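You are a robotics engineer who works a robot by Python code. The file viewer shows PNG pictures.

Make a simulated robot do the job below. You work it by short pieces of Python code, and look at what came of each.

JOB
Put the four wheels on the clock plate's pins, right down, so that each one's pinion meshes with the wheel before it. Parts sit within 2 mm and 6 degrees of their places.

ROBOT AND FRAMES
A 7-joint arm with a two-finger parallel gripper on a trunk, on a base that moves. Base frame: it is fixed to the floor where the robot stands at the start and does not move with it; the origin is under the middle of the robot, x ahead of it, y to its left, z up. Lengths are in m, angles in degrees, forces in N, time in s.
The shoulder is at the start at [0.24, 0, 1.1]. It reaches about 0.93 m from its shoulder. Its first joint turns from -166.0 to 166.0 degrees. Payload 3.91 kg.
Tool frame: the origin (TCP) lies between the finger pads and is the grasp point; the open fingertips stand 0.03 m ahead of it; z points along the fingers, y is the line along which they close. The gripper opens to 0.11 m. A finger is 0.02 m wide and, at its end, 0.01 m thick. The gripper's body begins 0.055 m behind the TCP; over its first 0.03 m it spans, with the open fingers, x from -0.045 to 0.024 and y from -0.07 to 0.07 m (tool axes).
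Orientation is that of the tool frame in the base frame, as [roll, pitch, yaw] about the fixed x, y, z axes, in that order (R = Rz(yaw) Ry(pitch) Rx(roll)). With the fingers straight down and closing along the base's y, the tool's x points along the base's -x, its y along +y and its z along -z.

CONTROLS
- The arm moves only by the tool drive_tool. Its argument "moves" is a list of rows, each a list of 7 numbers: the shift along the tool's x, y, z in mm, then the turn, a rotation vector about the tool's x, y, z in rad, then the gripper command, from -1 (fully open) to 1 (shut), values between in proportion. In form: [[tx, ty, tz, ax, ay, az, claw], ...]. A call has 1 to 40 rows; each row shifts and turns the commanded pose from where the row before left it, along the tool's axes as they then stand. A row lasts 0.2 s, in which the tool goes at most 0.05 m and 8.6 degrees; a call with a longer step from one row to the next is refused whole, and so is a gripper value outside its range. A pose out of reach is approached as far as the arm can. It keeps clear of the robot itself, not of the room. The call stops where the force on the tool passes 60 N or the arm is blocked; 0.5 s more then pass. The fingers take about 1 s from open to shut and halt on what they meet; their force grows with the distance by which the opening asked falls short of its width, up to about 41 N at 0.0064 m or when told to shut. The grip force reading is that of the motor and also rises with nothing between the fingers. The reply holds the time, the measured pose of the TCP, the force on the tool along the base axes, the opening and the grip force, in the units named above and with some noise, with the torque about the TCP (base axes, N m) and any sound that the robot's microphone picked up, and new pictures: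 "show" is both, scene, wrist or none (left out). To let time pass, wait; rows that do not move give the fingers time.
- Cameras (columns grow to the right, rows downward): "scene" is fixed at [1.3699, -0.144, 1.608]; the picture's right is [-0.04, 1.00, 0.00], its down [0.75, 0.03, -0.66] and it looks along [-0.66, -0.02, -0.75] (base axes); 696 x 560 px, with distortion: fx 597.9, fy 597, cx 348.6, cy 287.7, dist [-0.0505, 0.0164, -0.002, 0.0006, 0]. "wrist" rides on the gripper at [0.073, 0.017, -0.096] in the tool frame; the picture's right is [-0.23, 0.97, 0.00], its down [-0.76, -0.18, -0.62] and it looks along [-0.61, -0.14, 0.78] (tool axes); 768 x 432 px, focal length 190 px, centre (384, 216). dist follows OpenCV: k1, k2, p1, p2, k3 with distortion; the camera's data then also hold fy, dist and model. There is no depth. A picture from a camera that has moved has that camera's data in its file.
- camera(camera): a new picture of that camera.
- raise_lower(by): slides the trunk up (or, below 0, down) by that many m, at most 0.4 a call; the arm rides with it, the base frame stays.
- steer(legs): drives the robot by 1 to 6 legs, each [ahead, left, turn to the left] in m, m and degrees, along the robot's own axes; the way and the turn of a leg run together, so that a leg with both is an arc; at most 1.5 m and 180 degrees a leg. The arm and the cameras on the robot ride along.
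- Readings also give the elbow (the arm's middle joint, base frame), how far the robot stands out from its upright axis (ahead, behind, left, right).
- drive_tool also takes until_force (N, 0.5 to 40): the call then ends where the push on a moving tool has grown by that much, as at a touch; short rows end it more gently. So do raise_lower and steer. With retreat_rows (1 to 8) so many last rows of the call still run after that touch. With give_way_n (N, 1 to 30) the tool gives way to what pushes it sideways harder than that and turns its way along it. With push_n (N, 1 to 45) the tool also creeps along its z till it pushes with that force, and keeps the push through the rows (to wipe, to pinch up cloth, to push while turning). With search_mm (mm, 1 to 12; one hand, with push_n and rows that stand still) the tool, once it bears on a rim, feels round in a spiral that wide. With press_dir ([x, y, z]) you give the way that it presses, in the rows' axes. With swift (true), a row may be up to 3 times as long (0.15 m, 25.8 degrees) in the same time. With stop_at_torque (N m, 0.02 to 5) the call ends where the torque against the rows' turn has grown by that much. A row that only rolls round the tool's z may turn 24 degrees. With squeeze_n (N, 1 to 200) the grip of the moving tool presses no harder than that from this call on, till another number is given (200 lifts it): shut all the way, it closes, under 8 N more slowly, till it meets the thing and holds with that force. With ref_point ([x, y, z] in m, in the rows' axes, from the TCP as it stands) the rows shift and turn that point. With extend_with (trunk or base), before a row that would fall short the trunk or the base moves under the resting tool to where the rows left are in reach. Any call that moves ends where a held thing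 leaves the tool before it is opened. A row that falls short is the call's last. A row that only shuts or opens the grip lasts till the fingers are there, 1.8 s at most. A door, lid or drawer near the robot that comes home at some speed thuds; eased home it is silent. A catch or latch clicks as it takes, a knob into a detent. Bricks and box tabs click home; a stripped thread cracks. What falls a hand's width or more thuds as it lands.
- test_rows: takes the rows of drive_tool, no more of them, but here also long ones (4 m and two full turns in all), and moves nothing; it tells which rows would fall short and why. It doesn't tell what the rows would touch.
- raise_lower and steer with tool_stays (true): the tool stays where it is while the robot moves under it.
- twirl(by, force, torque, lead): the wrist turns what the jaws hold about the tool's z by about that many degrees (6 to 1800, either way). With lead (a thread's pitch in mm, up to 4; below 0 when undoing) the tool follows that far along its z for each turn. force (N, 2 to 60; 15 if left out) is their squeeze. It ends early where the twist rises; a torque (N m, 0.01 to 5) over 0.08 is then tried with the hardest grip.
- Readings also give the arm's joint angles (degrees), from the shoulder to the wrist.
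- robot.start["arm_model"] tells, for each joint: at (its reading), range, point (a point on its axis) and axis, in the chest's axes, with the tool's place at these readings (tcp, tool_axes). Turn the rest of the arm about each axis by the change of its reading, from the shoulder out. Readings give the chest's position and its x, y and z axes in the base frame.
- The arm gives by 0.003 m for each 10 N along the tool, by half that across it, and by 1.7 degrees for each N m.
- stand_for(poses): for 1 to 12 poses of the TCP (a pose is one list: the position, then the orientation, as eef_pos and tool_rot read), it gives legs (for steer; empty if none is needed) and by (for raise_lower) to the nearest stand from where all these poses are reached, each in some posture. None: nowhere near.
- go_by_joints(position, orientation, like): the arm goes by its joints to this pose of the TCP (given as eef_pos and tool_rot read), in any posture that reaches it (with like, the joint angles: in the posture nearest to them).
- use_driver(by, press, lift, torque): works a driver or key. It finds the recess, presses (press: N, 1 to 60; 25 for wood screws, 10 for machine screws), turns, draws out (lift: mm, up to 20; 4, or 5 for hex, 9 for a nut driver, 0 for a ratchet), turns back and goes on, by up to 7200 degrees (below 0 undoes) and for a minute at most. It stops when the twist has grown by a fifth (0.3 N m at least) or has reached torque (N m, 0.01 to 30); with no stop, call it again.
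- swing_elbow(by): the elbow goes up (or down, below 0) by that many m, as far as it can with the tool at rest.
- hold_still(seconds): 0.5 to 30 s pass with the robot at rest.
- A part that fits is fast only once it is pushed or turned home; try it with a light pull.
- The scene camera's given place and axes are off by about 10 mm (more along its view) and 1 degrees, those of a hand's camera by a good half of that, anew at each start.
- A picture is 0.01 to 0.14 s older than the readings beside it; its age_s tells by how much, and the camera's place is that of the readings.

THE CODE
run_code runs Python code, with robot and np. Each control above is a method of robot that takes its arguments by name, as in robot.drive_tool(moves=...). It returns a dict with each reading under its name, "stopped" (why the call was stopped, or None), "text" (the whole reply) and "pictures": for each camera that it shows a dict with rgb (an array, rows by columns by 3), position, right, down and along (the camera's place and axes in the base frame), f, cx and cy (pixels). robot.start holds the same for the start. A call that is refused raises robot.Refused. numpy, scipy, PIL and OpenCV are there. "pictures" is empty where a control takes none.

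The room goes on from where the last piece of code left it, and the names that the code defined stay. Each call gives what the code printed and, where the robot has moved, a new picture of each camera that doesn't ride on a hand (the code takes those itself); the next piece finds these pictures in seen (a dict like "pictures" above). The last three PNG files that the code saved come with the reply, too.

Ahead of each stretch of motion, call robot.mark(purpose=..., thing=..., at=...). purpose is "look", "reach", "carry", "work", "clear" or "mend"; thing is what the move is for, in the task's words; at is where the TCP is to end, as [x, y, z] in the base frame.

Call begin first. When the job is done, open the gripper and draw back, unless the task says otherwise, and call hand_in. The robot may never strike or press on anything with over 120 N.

Request:
begin()

```text
The code runs in /workdir/runs/start0.
clock: 0.0
eef_pos: [0.6092, 0.1925, 1.052]
tool_rot: [-180.0, 0.0, 180.0]
contact_force: [0.3, -0.1, -0.1]
moment: [-0.01, 0.02, -0.01]
width: 0.11
gripper_force: 0.1
joint angles: [-84.2, 93.4, 67.7, 115.3, 76.9, 108.4, 146.2]
elbow: [0.3078, 0.354, 1.1361]
trunk travel left (down, up): [-0.615, 0.067]
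robot x, y, heading: [0.0029, -0.0004, 0.1]
stands out: [0.659, 0.34, 0.419, 0.34]
chest position: [0.1403, 0.001, 1.0999]
chest axes: [[1.0, 0.0, 0.0], [0.0, 1.0, 0.0], [0.0, 0.0, 1.0]]
at 0 s; pictures: scene
```

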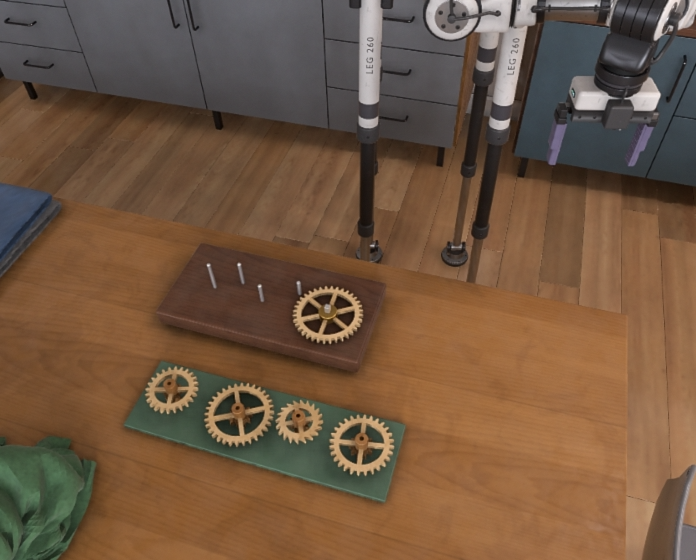

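```python
from PIL import Image
import cv2
print(robot.start.keys())
print(robot.start['arm_model'])
r=robot.camera(camera='scene'); S=r['pictures']['scene']
print({k:v for k,v in S.items() if k!='rgb'})
im=S['rgb']
Image.fromarray(im[230:510,110:420]).resize((1240,1120),Image.LANCZOS).save('s_crop.png')
r=robot.camera(camera='wrist'); W=r['pictures']['wrist']
print({k:v for k,v in W.items() if k!='rgb'})
Image.fromarray(W['rgb']).save('w0.png')
```

```text
dict_keys(['stopped', 'text', 'clock', 'eef_pos', 'tool_rot', 'contact_force', 'moment', 'width', 'gripper_force', 'joint angles', 'elbow', 'trunk travel left (down, up)', 'robot x, y, heading', 'stands out', 'chest position', 'chest axes', 'pictures', 'arm_model'])
{'at': [-84.23, 93.45, 67.74, 115.25, 76.85, 108.44, 146.16], 'range': [[-164.0, 164.0], [-66.0, 124.0], [-147.0, 147.0], [2.0, 147.0], [-164.0, 164.0], [-115.0, 115.0], [-172.0, 172.0]], 'point': [[0.1, 0.0, 0.1], [0.1, 0.0, 0.0], [0.1108, 0.1073, 0.0065], [0.1685, 0.3534, 0.035], [0.2763, 0.3225, 0.0791], [0.4692, 0.1932, 0.1565], [0.4692, 0.1932, 0.0865]], 'axis': [[0.0, 0.0, -1.0], [0.9949, -0.1005, 0.0], [0.1003, 0.9931, 0.0602], [0.3826, 0.0173, -0.9238], [0.7879, -0.5283, 0.3164], [0.5569, 0.8306, 0.0], [0.0, 0.0, -1.0]], 'slides': [False, False, False, False, False, False, False], 'tcp': [0.4692, 0.1932, -0.0485], 'tool_axes': [[-1.0, 0.0001, 0.0], [0.0001, 1.0, 0.0], [0.0, 0.0, -1.0]]}
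{'position': array([ 1.3699, -0.144 ,  1.608 ]), 'right': array([-0.037 ,  0.9993,  0.    ]), 'down': array([ 0.7537,  0.0279, -0.6566]), 'along': array([-0.6561, -0.0243, -0.7543]), 'f': 597.9, 'cx': 348.6, 'cy': 287.7, 'fy': 597.0, 'dist': array([-0.0505,  0.0164, -0.002 ,  0.0006,  0.    ]), 'model': 'radial', 'age_s': 0.034}
{'position': array([0.5361, 0.2107, 1.1464]), 'right': array([ 2.272e-01,  9.738e-01, -9.000e-04]), 'down': array([ 0.7623, -0.1772,  0.6225]), 'along': array([ 0.6061, -0.1421, -0.7826]), 'f': 189.8, 'cx': 384.0, 'cy': 216.0, 'age_s': 0.023}
at 0 s; pictures: s_crop.png, w0.png
```

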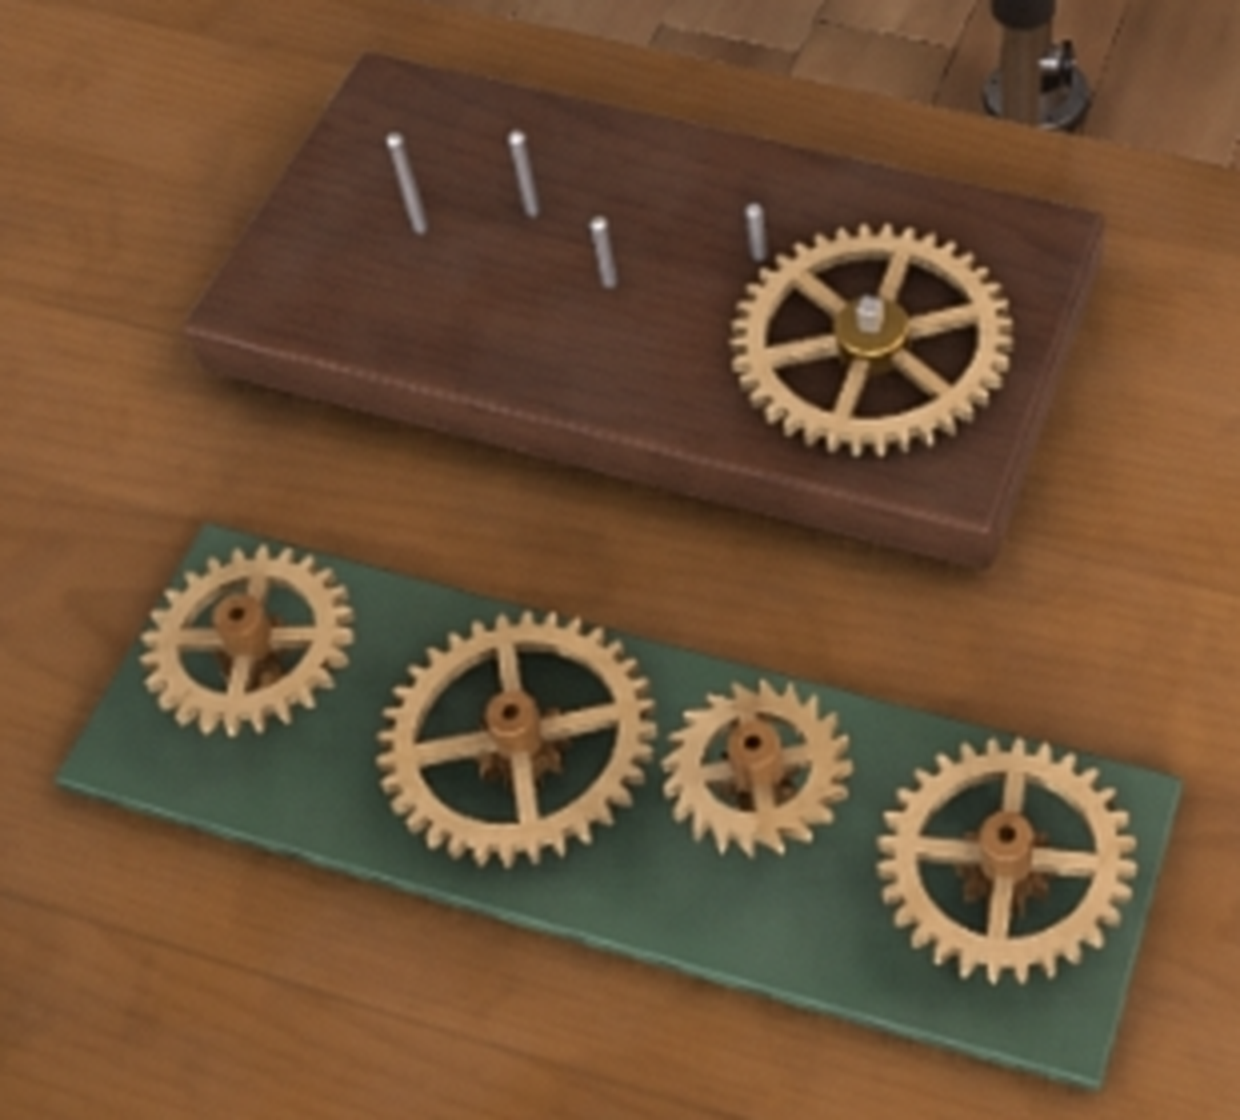

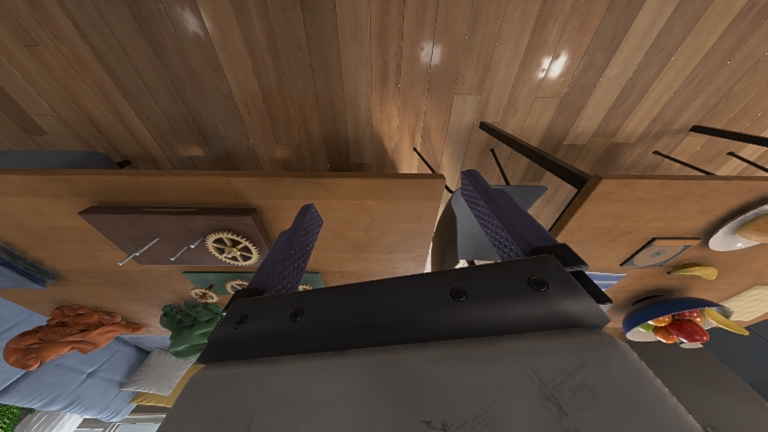

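```python
def grab(cam,n=6):
    ims=[];P=None;ps=[]
    for i in range(n):
        P=robot.camera(camera=cam)['pictures'][cam]; ims.append(P['rgb'].astype(float)); ps.append(P)
    P=dict(P); P['rgb']=np.clip(np.mean(ims,0),0,255).round().astype(np.uint8)
    for k in ('position','right','down','along'): P[k]=np.mean([p[k] for p in ps],0)
    return P
def Kd(P):
    K=np.array([[P['f'],0,P['cx']],[0,P.get('fy',P['f']),P['cy']],[0,0,1.]]); return K,np.array(P.get('dist',np.zeros(5)),float)
def Rc(P):
    R=np.array([P['right'],P['down'],P['along']]).T
    u,s,vt=np.linalg.svd(R); return u@vt
def ray(P,uv):
    K,d=Kd(P); x=cv2.undistortPoints(np.array([[uv]],float),K,d)[0,0]
    v=Rc(P)@np.array([x[0],x[1],1]); return v/np.linalg.norm(v)
def onz(P,uv,z):
    v=ray(P,uv); o=P['position']; return o+v*(z-o[2])/v[2]
def proj(P,X):
    K,d=Kd(P); X=np.atleast_2d(X); c=(X-P['position'])@Rc(P)
    return cv2.projectPoints(c,np.zeros(3),np.zeros(3),K,d)[0][:,0]
def tri(obs):
    A=np.zeros((3,3));b=np.zeros(3)
    for P,uv in obs:
        v=ray(P,uv);M=np.eye(3)-np.outer(v,v);A+=M;b+=M@P['position']
    X=np.linalg.solve(A,b); return X,[np.round(proj(P,X)[0]-uv,1) for P,uv in obs]
from PIL import ImageDraw
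def crop(P,x0,y0,x1,y1,s,name,marks=(),grid=10,gain=1.0):
    a=np.clip(P['rgb'][y0:y1,x0:x1].astype(float)*gain,0,255).astype(np.uint8)
    I=Image.fromarray(a).resize(((x1-x0)*s,(y1-y0)*s),Image.BICUBIC);D=ImageDraw.Draw(I)
    if grid:
        for x in range((x0//grid+1)*grid,x1,grid):
            X=(x-x0+.5)*s; D.line([X,0,X,8],fill='yellow'); D.text((X+2,8),str(x),fill='yellow')
        for y in range((y0//grid+1)*grid,y1,grid):
            Y=(y-y0+.5)*s; D.line([0,Y,8,Y],fill='yellow'); D.text((10,Y-5),str(y),fill='yellow')
    for m in marks:
        X=(m[0]-x0+.5)*s;Y=(m[1]-y0+.5)*s; D.ellipse([X-1.5,Y-1.5,X+1.5,Y+1.5],fill='cyan')
    I.save(name)
S0=grab('scene',10); W0=grab('wrist',10)
crop(S0,190,245,380,355,7,'a.png')
crop(S0,135,355,405,490,5,'b.png')
crop(W0,70,190,330,310,5,'c.png')
```

```text
at 0 s; pictures: a.png, b.png, c.png
```

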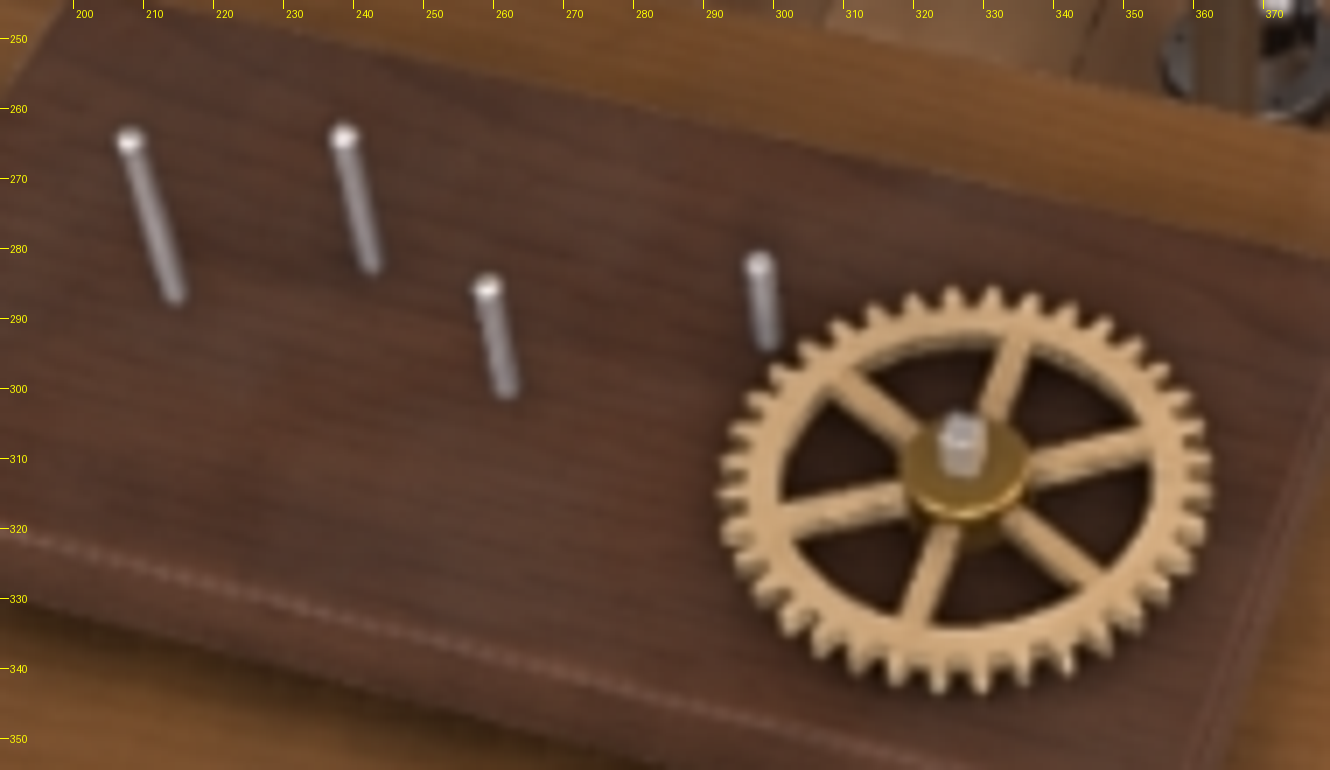

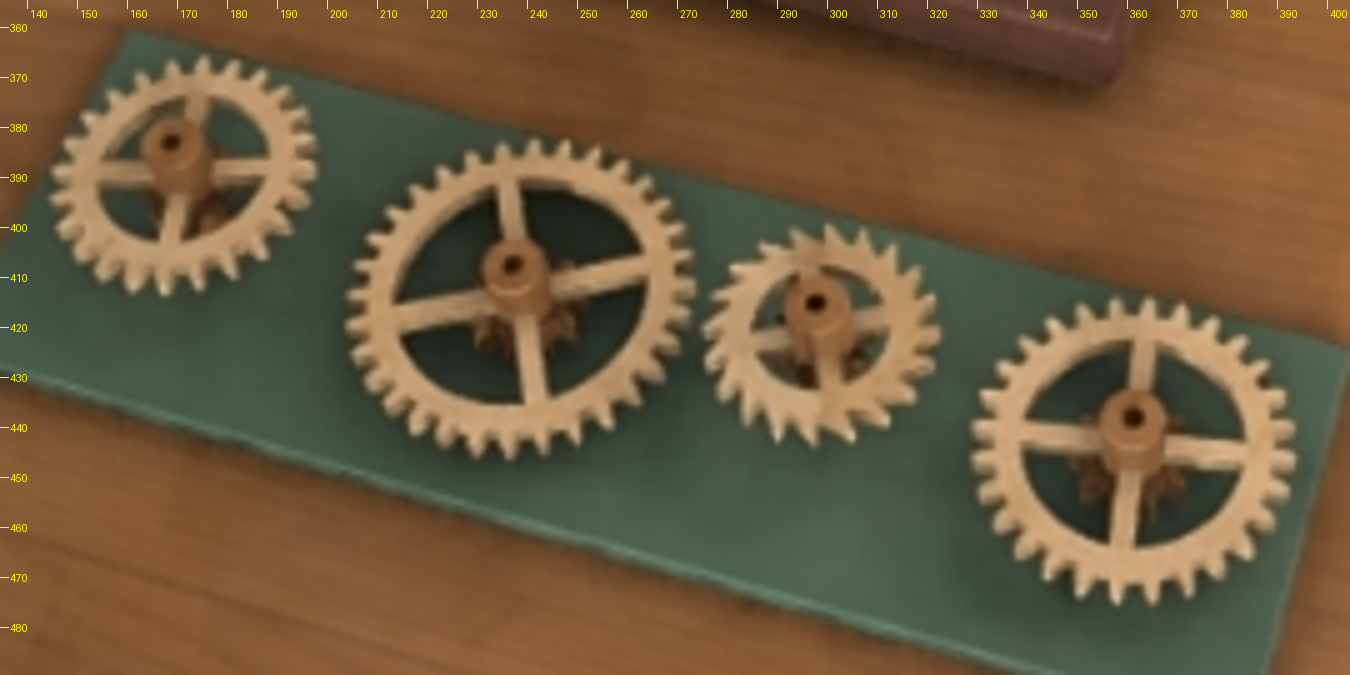

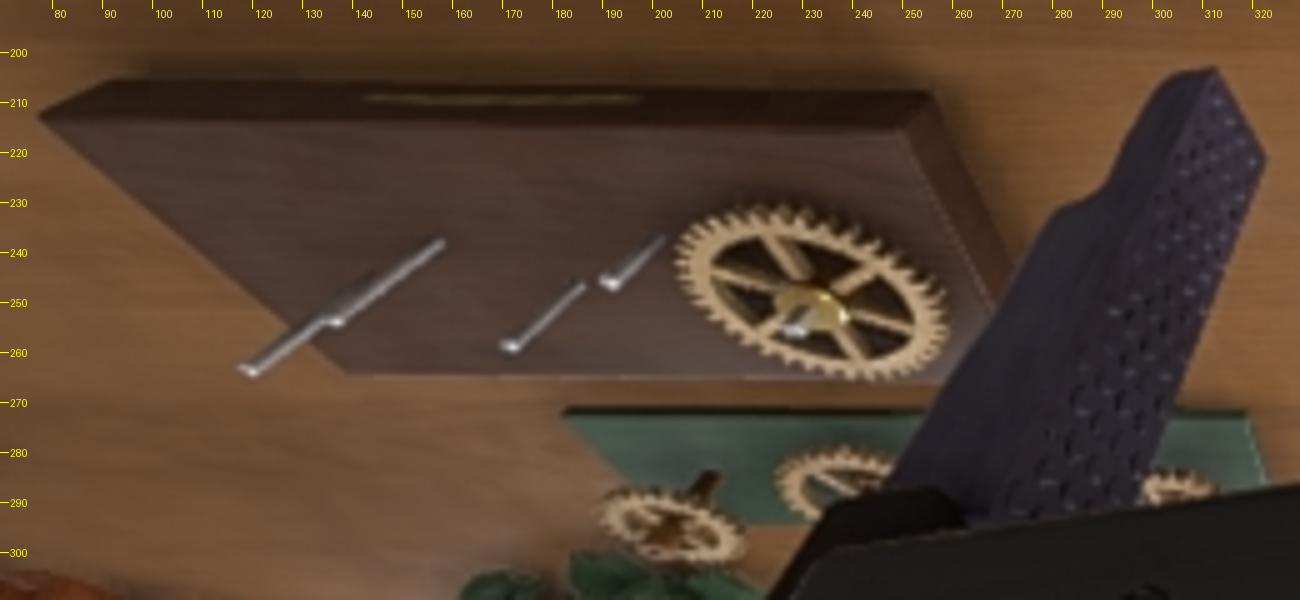

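```python
np.set_printoptions(precision=4,suppress=True,linewidth=150)
pairs={'p1top':((298,282),(191.7,246.2)),'p2top':((259.2,285.5),(171.8,258.8)),'p3top':((238.6,264),(136.6,253.8)),'p4top':((208,264.6),(119.3,263.6)),
'p1b':((299.3,293.3),(202,237.3)),'p2b':((261.8,300.2),(186,246.6)),'p3b':((242.6,282.6),(158,238)),
'gtop':((326.8,306),(228.3,255.6)),
'cFL':((110+368/4-.5,230+54/4-.5),(77,212.6)),'cFR':((110+1102/4-.5,230+214/4-.5),(250,216)),'cNL':((110+187/4-.5,230+328/4-.5),(139,264.5)),
'mat':((160.8,360.3),(182,272.5)),'mat2':((404.7,424),(319,272.5))}
for k,(a,b) in pairs.items():
    print(k,*tri([(S0,a),(W0,b)]))
```

```text
p1top [ 0.7303 -0.248   0.879 ] [array([1.2, 1.8]), array([-2.4,  0.3])]
p2top [ 0.7475 -0.3085  0.8875] [array([1.1, 1.8]), array([-2.4,  0.3])]
p3top [ 0.7111 -0.3461  0.8968] [array([1.1, 2.1]), array([-3.1,  0.4])]
p4top [ 0.7215 -0.3934  0.9049] [array([1. , 1.9]), array([-2.9,  0.5])]
p1b [ 0.7313 -0.2475  0.8521] [array([1.2, 1.7]), array([-2.2,  0.2])]
p2b [ 0.7484 -0.308   0.8518] [array([1.2, 1.7]), array([-2.2,  0.2])]
p3b [ 0.7116 -0.3454  0.8516] [array([1.2, 2. ]), array([-2.7,  0.3])]
gtop [ 0.7757 -0.1986  0.8762] [array([1.1, 1.4]), array([-1.7,  0.2])]
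cFL [ 0.6188 -0.435   0.851 ] [array([0.8, 1.7]), array([-3.2,  0.1])]
cFR [ 0.7028 -0.1051  0.8523] [array([1.3, 1.4]), array([-2., -0.])]
cNL [ 0.7769 -0.4785  0.8511] [array([0.6, 1. ]), array([-1.2,  0.2])]
mat [ 0.8548 -0.4578  0.825 ] [array([1. , 1.4]), array([-1.4,  0.2])]
mat2 [ 0.947  -0.0774  0.8215] [array([0.3, 0.2]), array([-0.2, -0. ])]
at 0 s; pictures: none, as the robot has not moved
```

```python
for uv in [(62,198),(627,316),(627,550)]: print('edge',onz(S0,uv,0.82))
print('A hub',tri([(S0,(168.8,383)),(W0,(200,297.5))]))
print('A wheel',tri([(S0,(171.3,388.7)),(W0,(203.7,295))]))
print('A foot',onz(W0,(211.5,285),0.824))
hubs={'A':(168.8,383),'B':(237,407.6),'C':(297.6,415),'D':(361.2,438)}
zs={'A':0.874,'B':0.856,'C':0.883,'D':0.865}
H={k:onz(S0,hubs[k],zs[k]) for k in hubs};print(H)
# rectify
def rect(P,c,z,half,res,name=None):
    n=int(2*half/res); g=(np.arange(n)-n/2+.5)*res
    # picture: up = +x, left = +y
    X=c[0]-g[:,None]+0*g[None,:]; Y=c[1]-g[None,:]+0*g[:,None]
    uv=proj(P,np.stack([X.ravel(),Y.ravel(),np.full(X.size,z)],1)).reshape(n,n,2).astype(np.float32)
    o=cv2.remap(P['rgb'],uv[...,0],uv[...,1],cv2.INTER_CUBIC)
    if name: Image.fromarray(o).save(name)
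    return o
wc={'G':((327.7,313.6),0.861),'A':((171.3,388.7),0.862),'B':((238.8,413.5),0.844),'C':((298.8,420.8),0.871),'D':((361,443.9),0.853)}
ims=[]
for k,(uv,z) in wc.items():
    c=onz(S0,uv,z);print(k,c); ims.append(rect(S0,c,z,0.0625,0.00025))
Image.fromarray(np.vstack([np.hstack(ims[:3]),np.hstack(ims[3:]+[0*ims[0]])])).save('a.png')
poses=[list(H[k]+[0,0,0.02])+[180,0,180] for k in H]+[[0.7303,-0.248,0.9,180,0,180],[0.7215,-0.3934,0.93,180,0,180],[0.7215,-0.3934,1.03,180,0,180]]+[list(H['A']+[0,0,0.15])+[180,0,180]]
print(robot.stand_for(poses=[[float(x) for x in p] for p in poses])['text'])
```

```text
edge [ 0.4644 -0.762   0.82  ]
edge [0.7312 0.3041 0.82  ]
edge [1.1182 0.2035 0.82  ]
A hub (array([ 0.9214, -0.4198,  0.8688]), [array([0.7, 1. ]), array([-0.8,  0.2])])
A wheel (array([ 0.9247, -0.4178,  0.8595]), [array([0.5, 0.7]), array([-0.6,  0.1])])
A foot [ 0.9289 -0.4229  0.824 ]
{'A': array([ 0.923 , -0.4192,  0.874 ]), 'B': array([ 0.9485, -0.3188,  0.856 ]), 'C': array([ 0.9716, -0.2282,  0.883 ]), 'D': array([ 0.9935, -0.1409,  0.865 ])}
G [ 0.7762 -0.1994  0.861 ]
A [ 0.9251 -0.4178  0.862 ]
B [ 0.9513 -0.3175  0.844 ]
C [ 0.9739 -0.2271  0.871 ]
D [ 0.9963 -0.1409  0.853 ]
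legs: [[0.225, -0.075, 0.0]]
by: 0.0
at 0 s; pictures: scene, a.png
```

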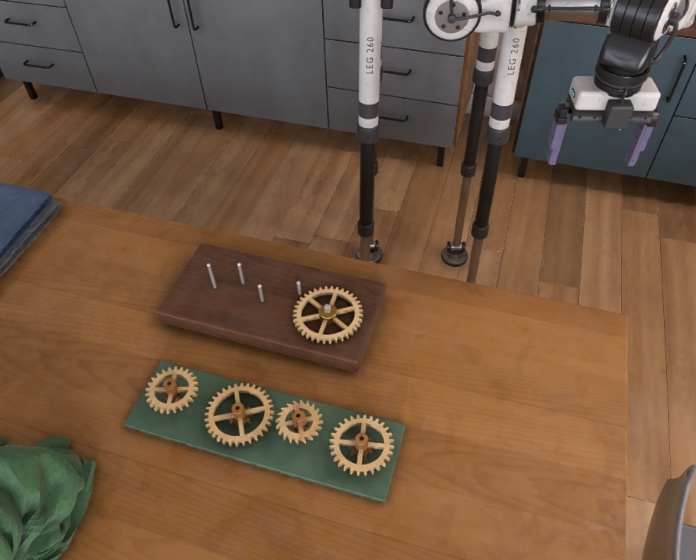

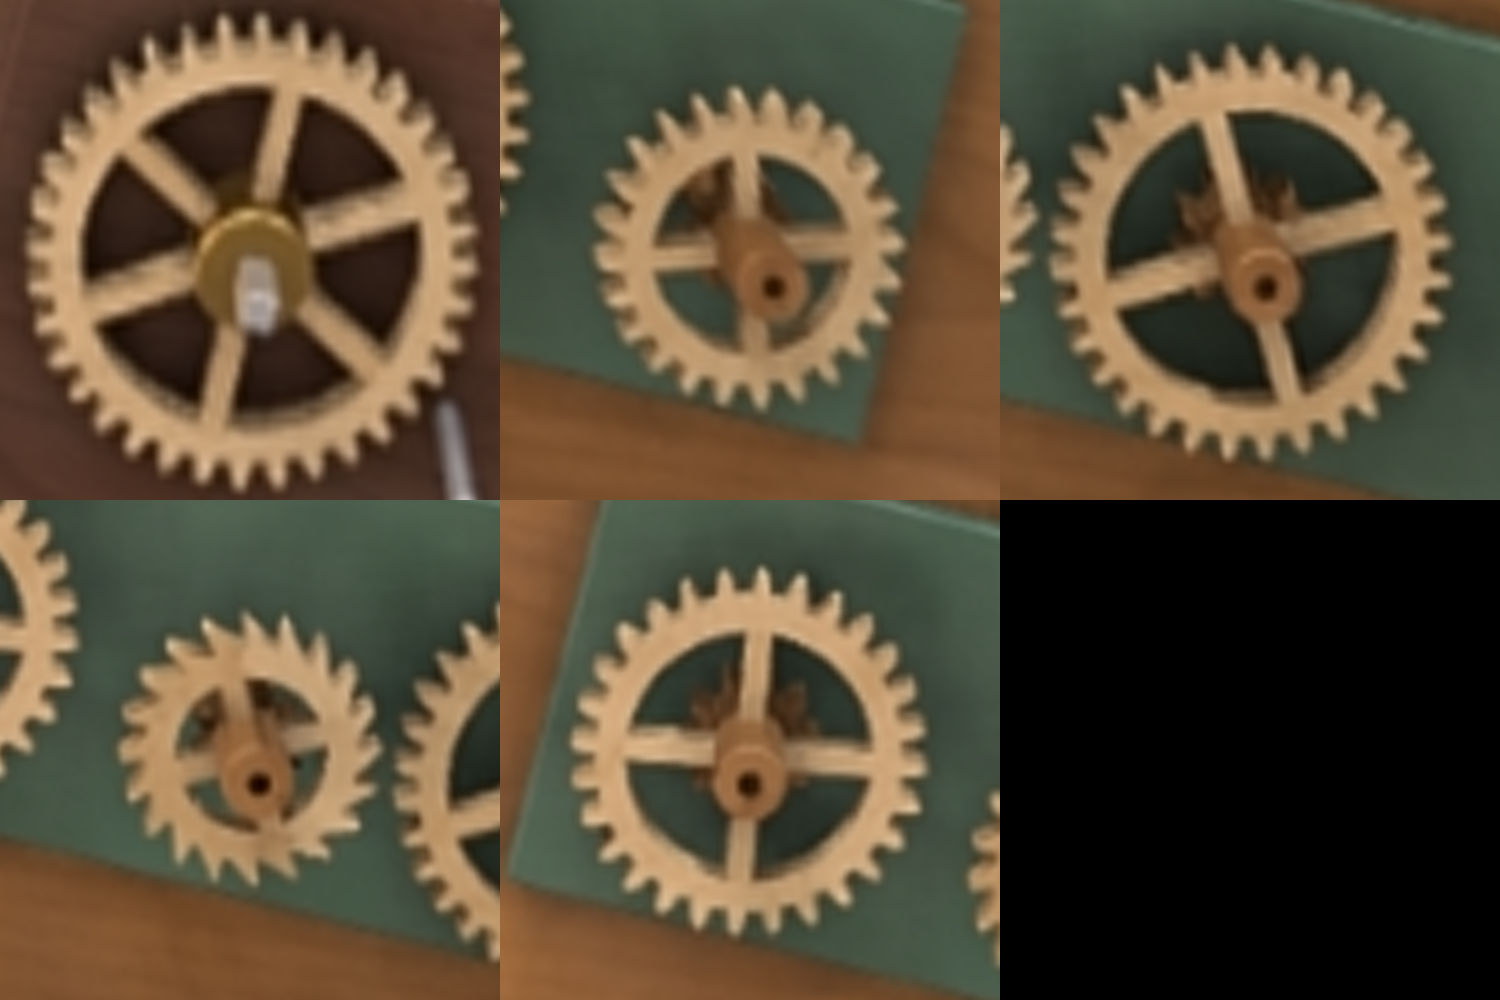

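```python
from scipy.ndimage import map_coordinates
def ring(P,c,z,r,n=720,ch=0):
    a=np.arange(n)*2*np.pi/n
    uv=proj(P,np.stack([c[0]+r*np.cos(a),c[1]+r*np.sin(a),np.full(n,z)],1))
    return map_coordinates(P['rgb'][...,ch].astype(float),[uv[:,1],uv[:,0]],order=1)
for k,R in {'G':.0565,'A':.040,'B':.051,'C':.033,'D':.0455}.items():
    uv,z=wc[k];c=onz(S0,uv,z)
    F=np.abs(np.fft.rfft(ring(S0,c,z,R-.0025)));F[:12]=0
    o=np.argsort(-F)[:3];print(k,o,F[o].round())
pins0={1:onz(S0,(298,282),.879),2:onz(S0,(259.2,285.5),.888),3:onz(S0,(238.6,264),.897),4:onz(S0,(208,264.6),.906),0:onz(S0,(326.8,306),.876)}
for i in range(4): print(i,np.linalg.norm((pins0[i]-pins0[i+1])[:2]))
print(pins0)
for uv in [(369,252),(455,255)]: print('foot',onz(S0,uv,0.01))
crop(S0,330,0,696,300,3,'a.png',grid=50)
```

```text
G [36 35 38] [10620.  7966.  7508.]
A [24 26 22] [14234.  7386.  3679.]
B [32 34 31] [14657.  7958.  7496.]
C [20 22 18] [16590.  4581.  3505.]
D [28 30 27] [18519.  6931.  6667.]
0 0.06801520768994364
1 0.06281420060820411
2 0.05343405429515205
3 0.048222629333570646
{1: array([ 0.7265, -0.2504,  0.879 ]), 2: array([ 0.7443, -0.3107,  0.888 ]), 3: array([ 0.7067, -0.3487,  0.897 ]), 4: array([ 0.7183, -0.3955,  0.906 ]), 0: array([ 0.7728, -0.2006,  0.876 ])}
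foot [-0.2    -0.1258  0.01  ]
foot [-0.1963  0.1946  0.01  ]
at 0 s; pictures: a.png
```

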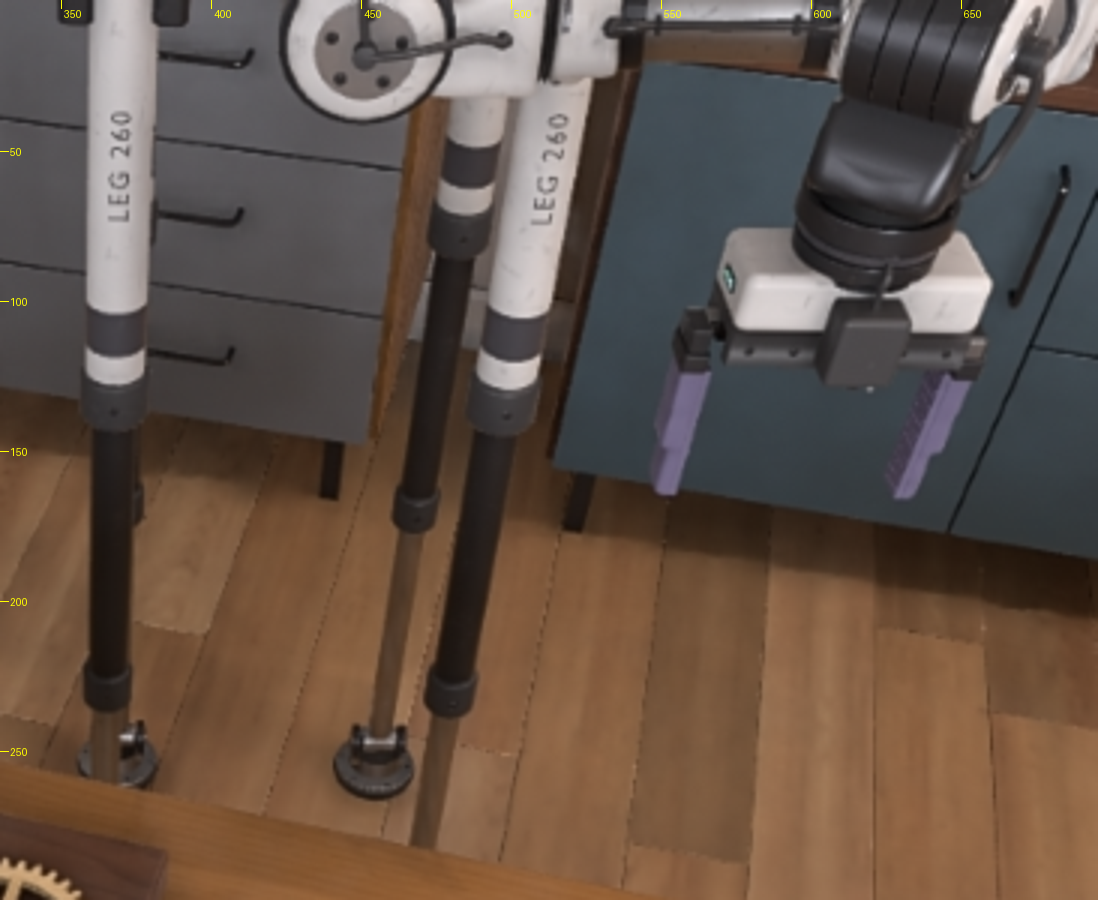

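```python
from scipy.spatial.transform import Rotation as Rot
robot.mark(purpose='reach',thing='largest wheel',at=[0.951,-0.318,0.88])
r=robot.steer(legs=[[0.19,-0.075,-14.0]]); print(r['text'])
def grabw(n=8):
    ims=[];ps=[];rs=[]
    for i in range(n):
        r=robot.camera(camera='wrist');P=r['pictures']['wrist']; ims.append(P['rgb'].astype(float)); ps.append(P); rs.append(r)
    P=dict(P); P['rgb']=np.clip(np.mean(ims,0),0,255).round().astype(np.uint8)
    for k in ('position','right','down','along'): P[k]=np.mean([p[k] for p in ps],0)
    P['sd']=np.std([p['position'] for p in ps],0)
    P['keys']=list(rs[0].keys())
    if 'eef_pos' in rs[0]:
        P['p']=np.mean([r['eef_pos'] for r in rs],0); P['R']=Rot.from_euler('xyz',[r['tool_rot'] for r in rs],degrees=True).mean().as_matrix()
        P['psd']=np.std([r['eef_pos'] for r in rs],0)
    return P
W1=grabw(); print({k:v for k,v in W1.items() if k!='rgb'})
S1=grab('scene')
Image.fromarray(W1['rgb']).resize((1536,864),Image.BICUBIC).save('a.png')
```

```text
clock: 1.9
eef_pos: [0.8139, -0.0597, 1.0511]
tool_rot: [180.0, 0.0, 165.8]
contact_force: [-0.2, 0.0, 0.5]
moment: [0.0, 0.0, -0.02]
width: 0.11
gripper_force: 0.1
joint angles: [-84.2, 93.5, 67.7, 115.3, 76.9, 108.4, 146.2]
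elbow: [0.5595, 0.169, 1.1337]
trunk travel left (down, up): [-0.615, 0.067]
robot x, y, heading: [0.1765, -0.1002, -14.3]
stands out: [0.66, 0.34, 0.419, 0.34]
chest position: [0.311, -0.1314, 1.1008]
chest axes: [[0.9696, -0.2447, -0.0002], [0.2447, 0.9696, 0.0], [0.0002, -0.0001, 1.0]]
{'position': array([ 0.7473, -0.0247,  1.1466]), 'right': array([ 0.4597,  0.8881, -0.0008]), 'down': array([ 0.6937, -0.3586,  0.6246]), 'along': array([ 0.5543, -0.2877, -0.781 ]), 'f': 189.8, 'cx': 384.0, 'cy': 216.0, 'age_s': 0.045, 'sd': array([0., 0., 0.]), 'keys': ['stopped', 'text', 'taken', 'pictures']}
at 2 s; pictures: scene, a.png
```

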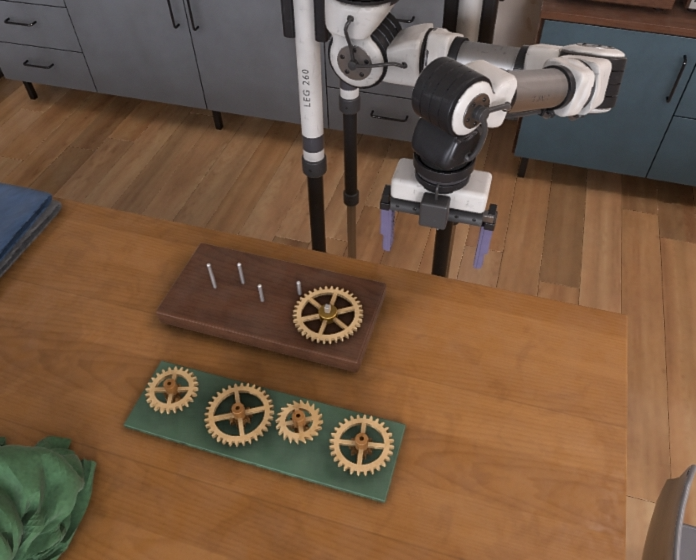

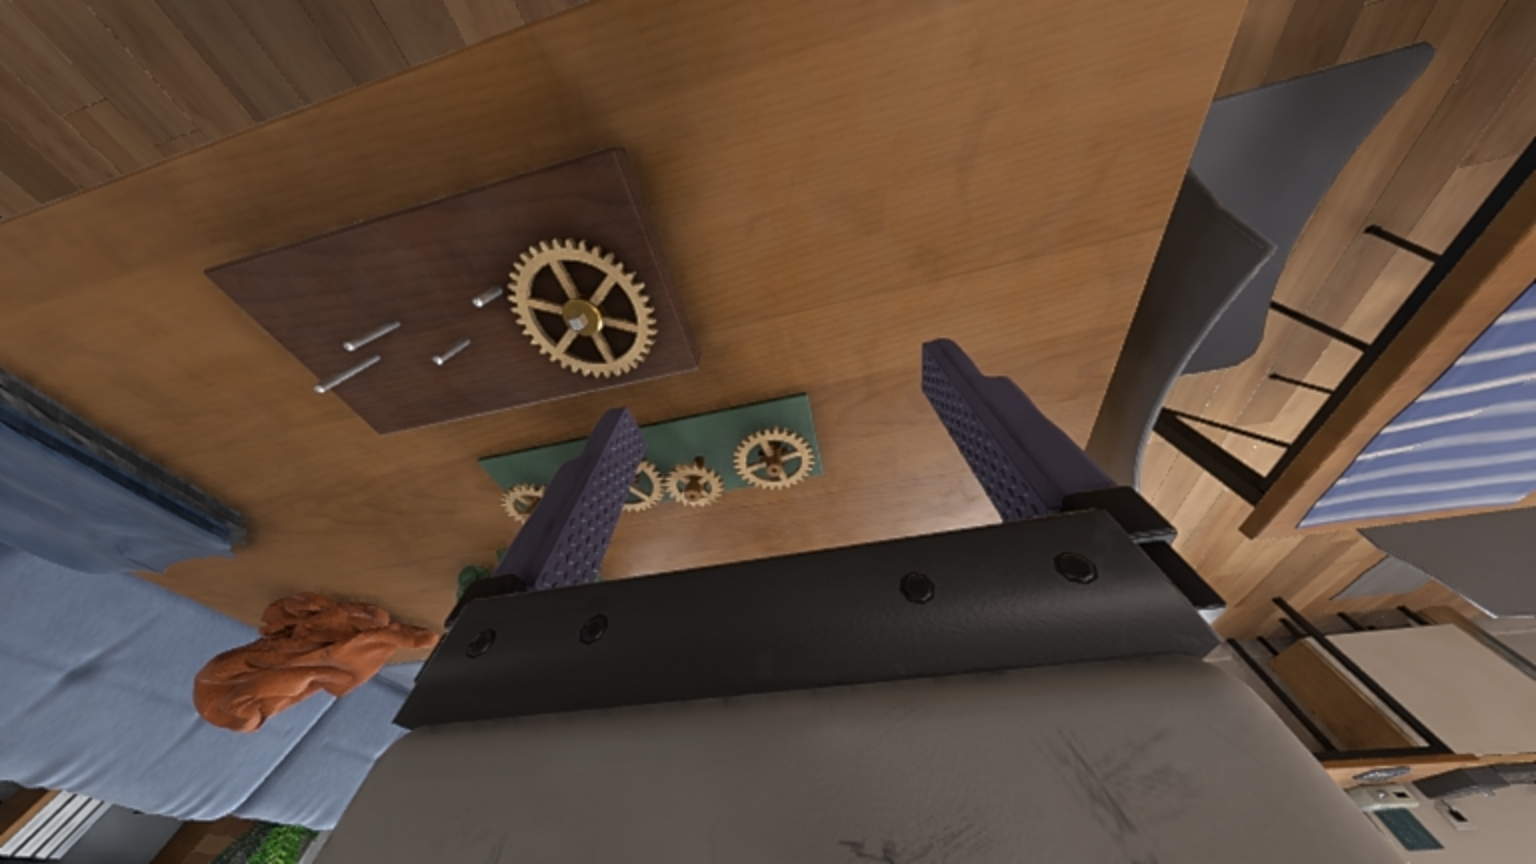

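```python
last=r
def Rt(r): return Rot.from_euler('xyz',r['tool_rot'],degrees=True).as_matrix()
def Ryaw(y): return Rot.from_euler('xyz',[180,0,y],degrees=True).as_matrix()
def cw(w): return float(1-2*w/0.11)
W0['p']=np.array(robot.start['eef_pos']);W0['R']=Rt(robot.start)
W1['p']=np.array(r['eef_pos']);W1['R']=Rt(r)
def rows_for(p0,R0,pts,Rs,claws):
    rows=[];p=np.array(p0,float);R=R0
    for q,Q,c in zip(pts,Rs,claws):
        rows.append([float(x) for x in list(R.T@(q-p)*1000)+list(Rot.from_matrix(R.T@Q).as_rotvec())+[c]]);p=q;R=Q
    return rows
def path(p0,R0,p1,R1,c0,c1,via=(),step=0.035,nmin=2):
    from math import comb
    C=np.array([p0,*via,p1],float);m=len(C)-1;t=np.linspace(0,1,400)
    B=sum(comb(m,i)*((1-t)**(m-i)*t**i)[:,None]*C[i] for i in range(m+1))
    s=np.r_[0,np.cumsum(np.linalg.norm(np.diff(B,axis=0),axis=1))]+t*1e-9
    rv=Rot.from_matrix(R0.T@R1).as_rotvec()
    n=int(max(nmin,np.ceil(1.5*s[-1]/step),np.ceil(1.5*np.degrees(np.linalg.norm(rv))/7)))
    u=np.arange(1,n+1)/n;u=3*u**2-2*u**3
    pts=[np.array([np.interp(x*s[-1],s,B[:,j]) for j in range(3)]) for x in u]
    return rows_for(p0,R0,pts,[R0@Rot.from_rotvec(rv*x).as_matrix() for x in u],[c0+(c1-c0)*min(1,1.5*x) for x in u])
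LOG=[]
def drive(rows,**kw):
    global last
    last=robot.drive_tool(moves=rows,**kw);LOG.append((rows,kw,last))
    print({k:last[k] for k in ('clock','eef_pos','tool_rot','contact_force','moment','width','gripper_force','stopped')})
    extra=[l for l in last['text'].split('\n') if l.split(':')[0] not in ('clock','eef_pos','tool_rot','contact_force','moment','width','gripper_force','elbow','stands out','chest axes','robot x, y, heading','chest position')]
    print(extra)
    return last
def snap():
    P=grab('wrist',6);P['p']=np.array(last['eef_pos']);P['R']=Rt(last);P['r']=last
    print('cam in tool',P['R'].T@(P['position']-P['p']),Rot.from_matrix(P['R'].T@Rc(P)).as_euler('xyz',degrees=True))
    return P
for P in (W0,W1): print(P['R'].T@(P['position']-P['p']),Rot.from_matrix(P['R'].T@Rc(P)).as_euler('xyz',degrees=True))
a=robot.camera(camera='wrist')['pictures']['wrist']['rgb'].astype(float);b=robot.camera(camera='wrist')['pictures']['wrist']['rgb'];print('noise',(a-b).std())
tgt=np.array([0.951,-0.3175,0.935])
rows=path(np.array(last['eef_pos']),Rt(last),tgt,Ryaw(166),-1,cw(0.04),via=[tgt+[0,0,0.05]],step=0.045)
print(robot.test_rows(moves=rows)['text'])
drive(rows)
W2=snap();S2=grab('scene')
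Image.fromarray(W2['rgb']).resize((1536,864),Image.BICUBIC).save('a.png')
```

```text
[ 0.0731  0.0182 -0.0944] [-38.5     -0.0522 103.1306]
[ 0.0732  0.0176 -0.0955] [-38.6507  -0.046  103.1701]
noise 1.481900161120963
every row is in reach
{'clock': 4.6, 'eef_pos': [0.9518, -0.3162, 0.9354], 'tool_rot': [180.0, -0.1, 165.9], 'contact_force': [-0.7, 0.2, -0.5], 'moment': [0.01, 0.0, -0.01], 'width': 0.0396, 'gripper_force': 0.0, 'stopped': None}
['joint angles: [-41.8, 96.8, 91.3, 87.6, 83.1, 89.1, 134.2]', "joints allow a turn about the tool's z of: [30.0, -310.0]", 'trunk travel left (down, up): [-0.615, 0.067]']
cam in tool [ 0.0726  0.0182 -0.0942] [-38.6051   0.0807 103.1517]
at 5 s; pictures: scene, a.png
```

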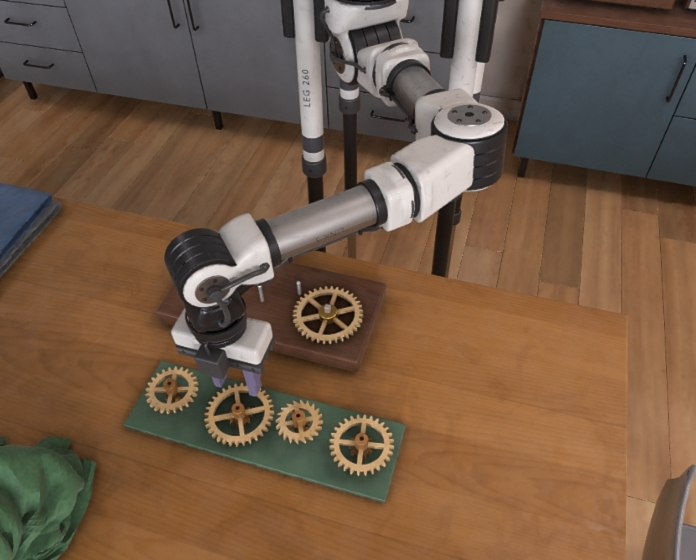

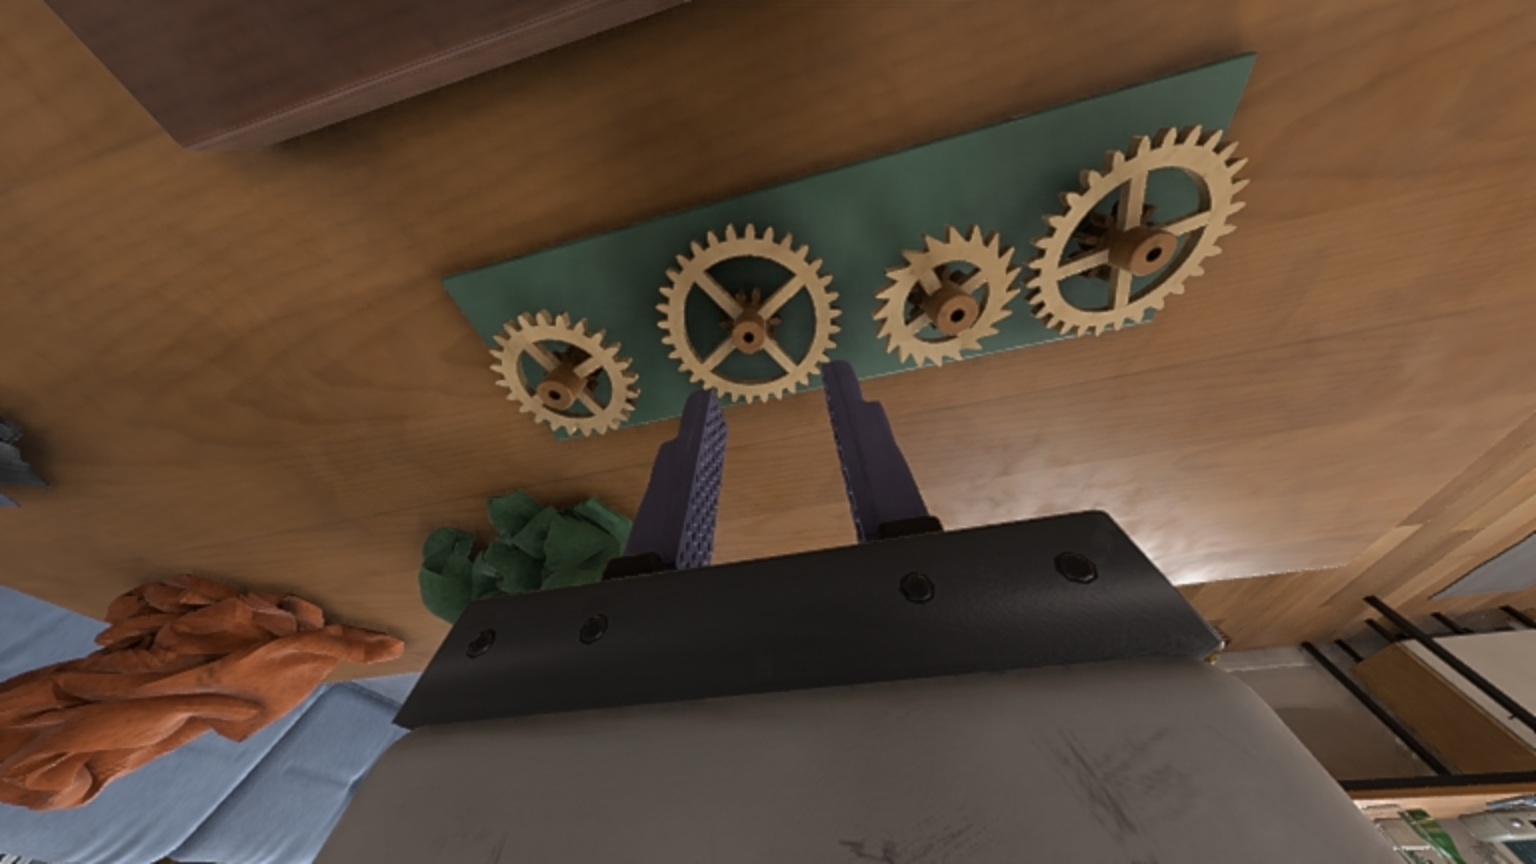

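```python
crop(W2,235,100,445,235,7,'a.png',gain=1.4)
crop(W2,425,20,640,195,6,'b.png',gain=1.4)
crop(S2,195,360,285,450,12,'c.png',gain=1.2)
```

```text
at 5 s; pictures: a.png, b.png, c.png
```

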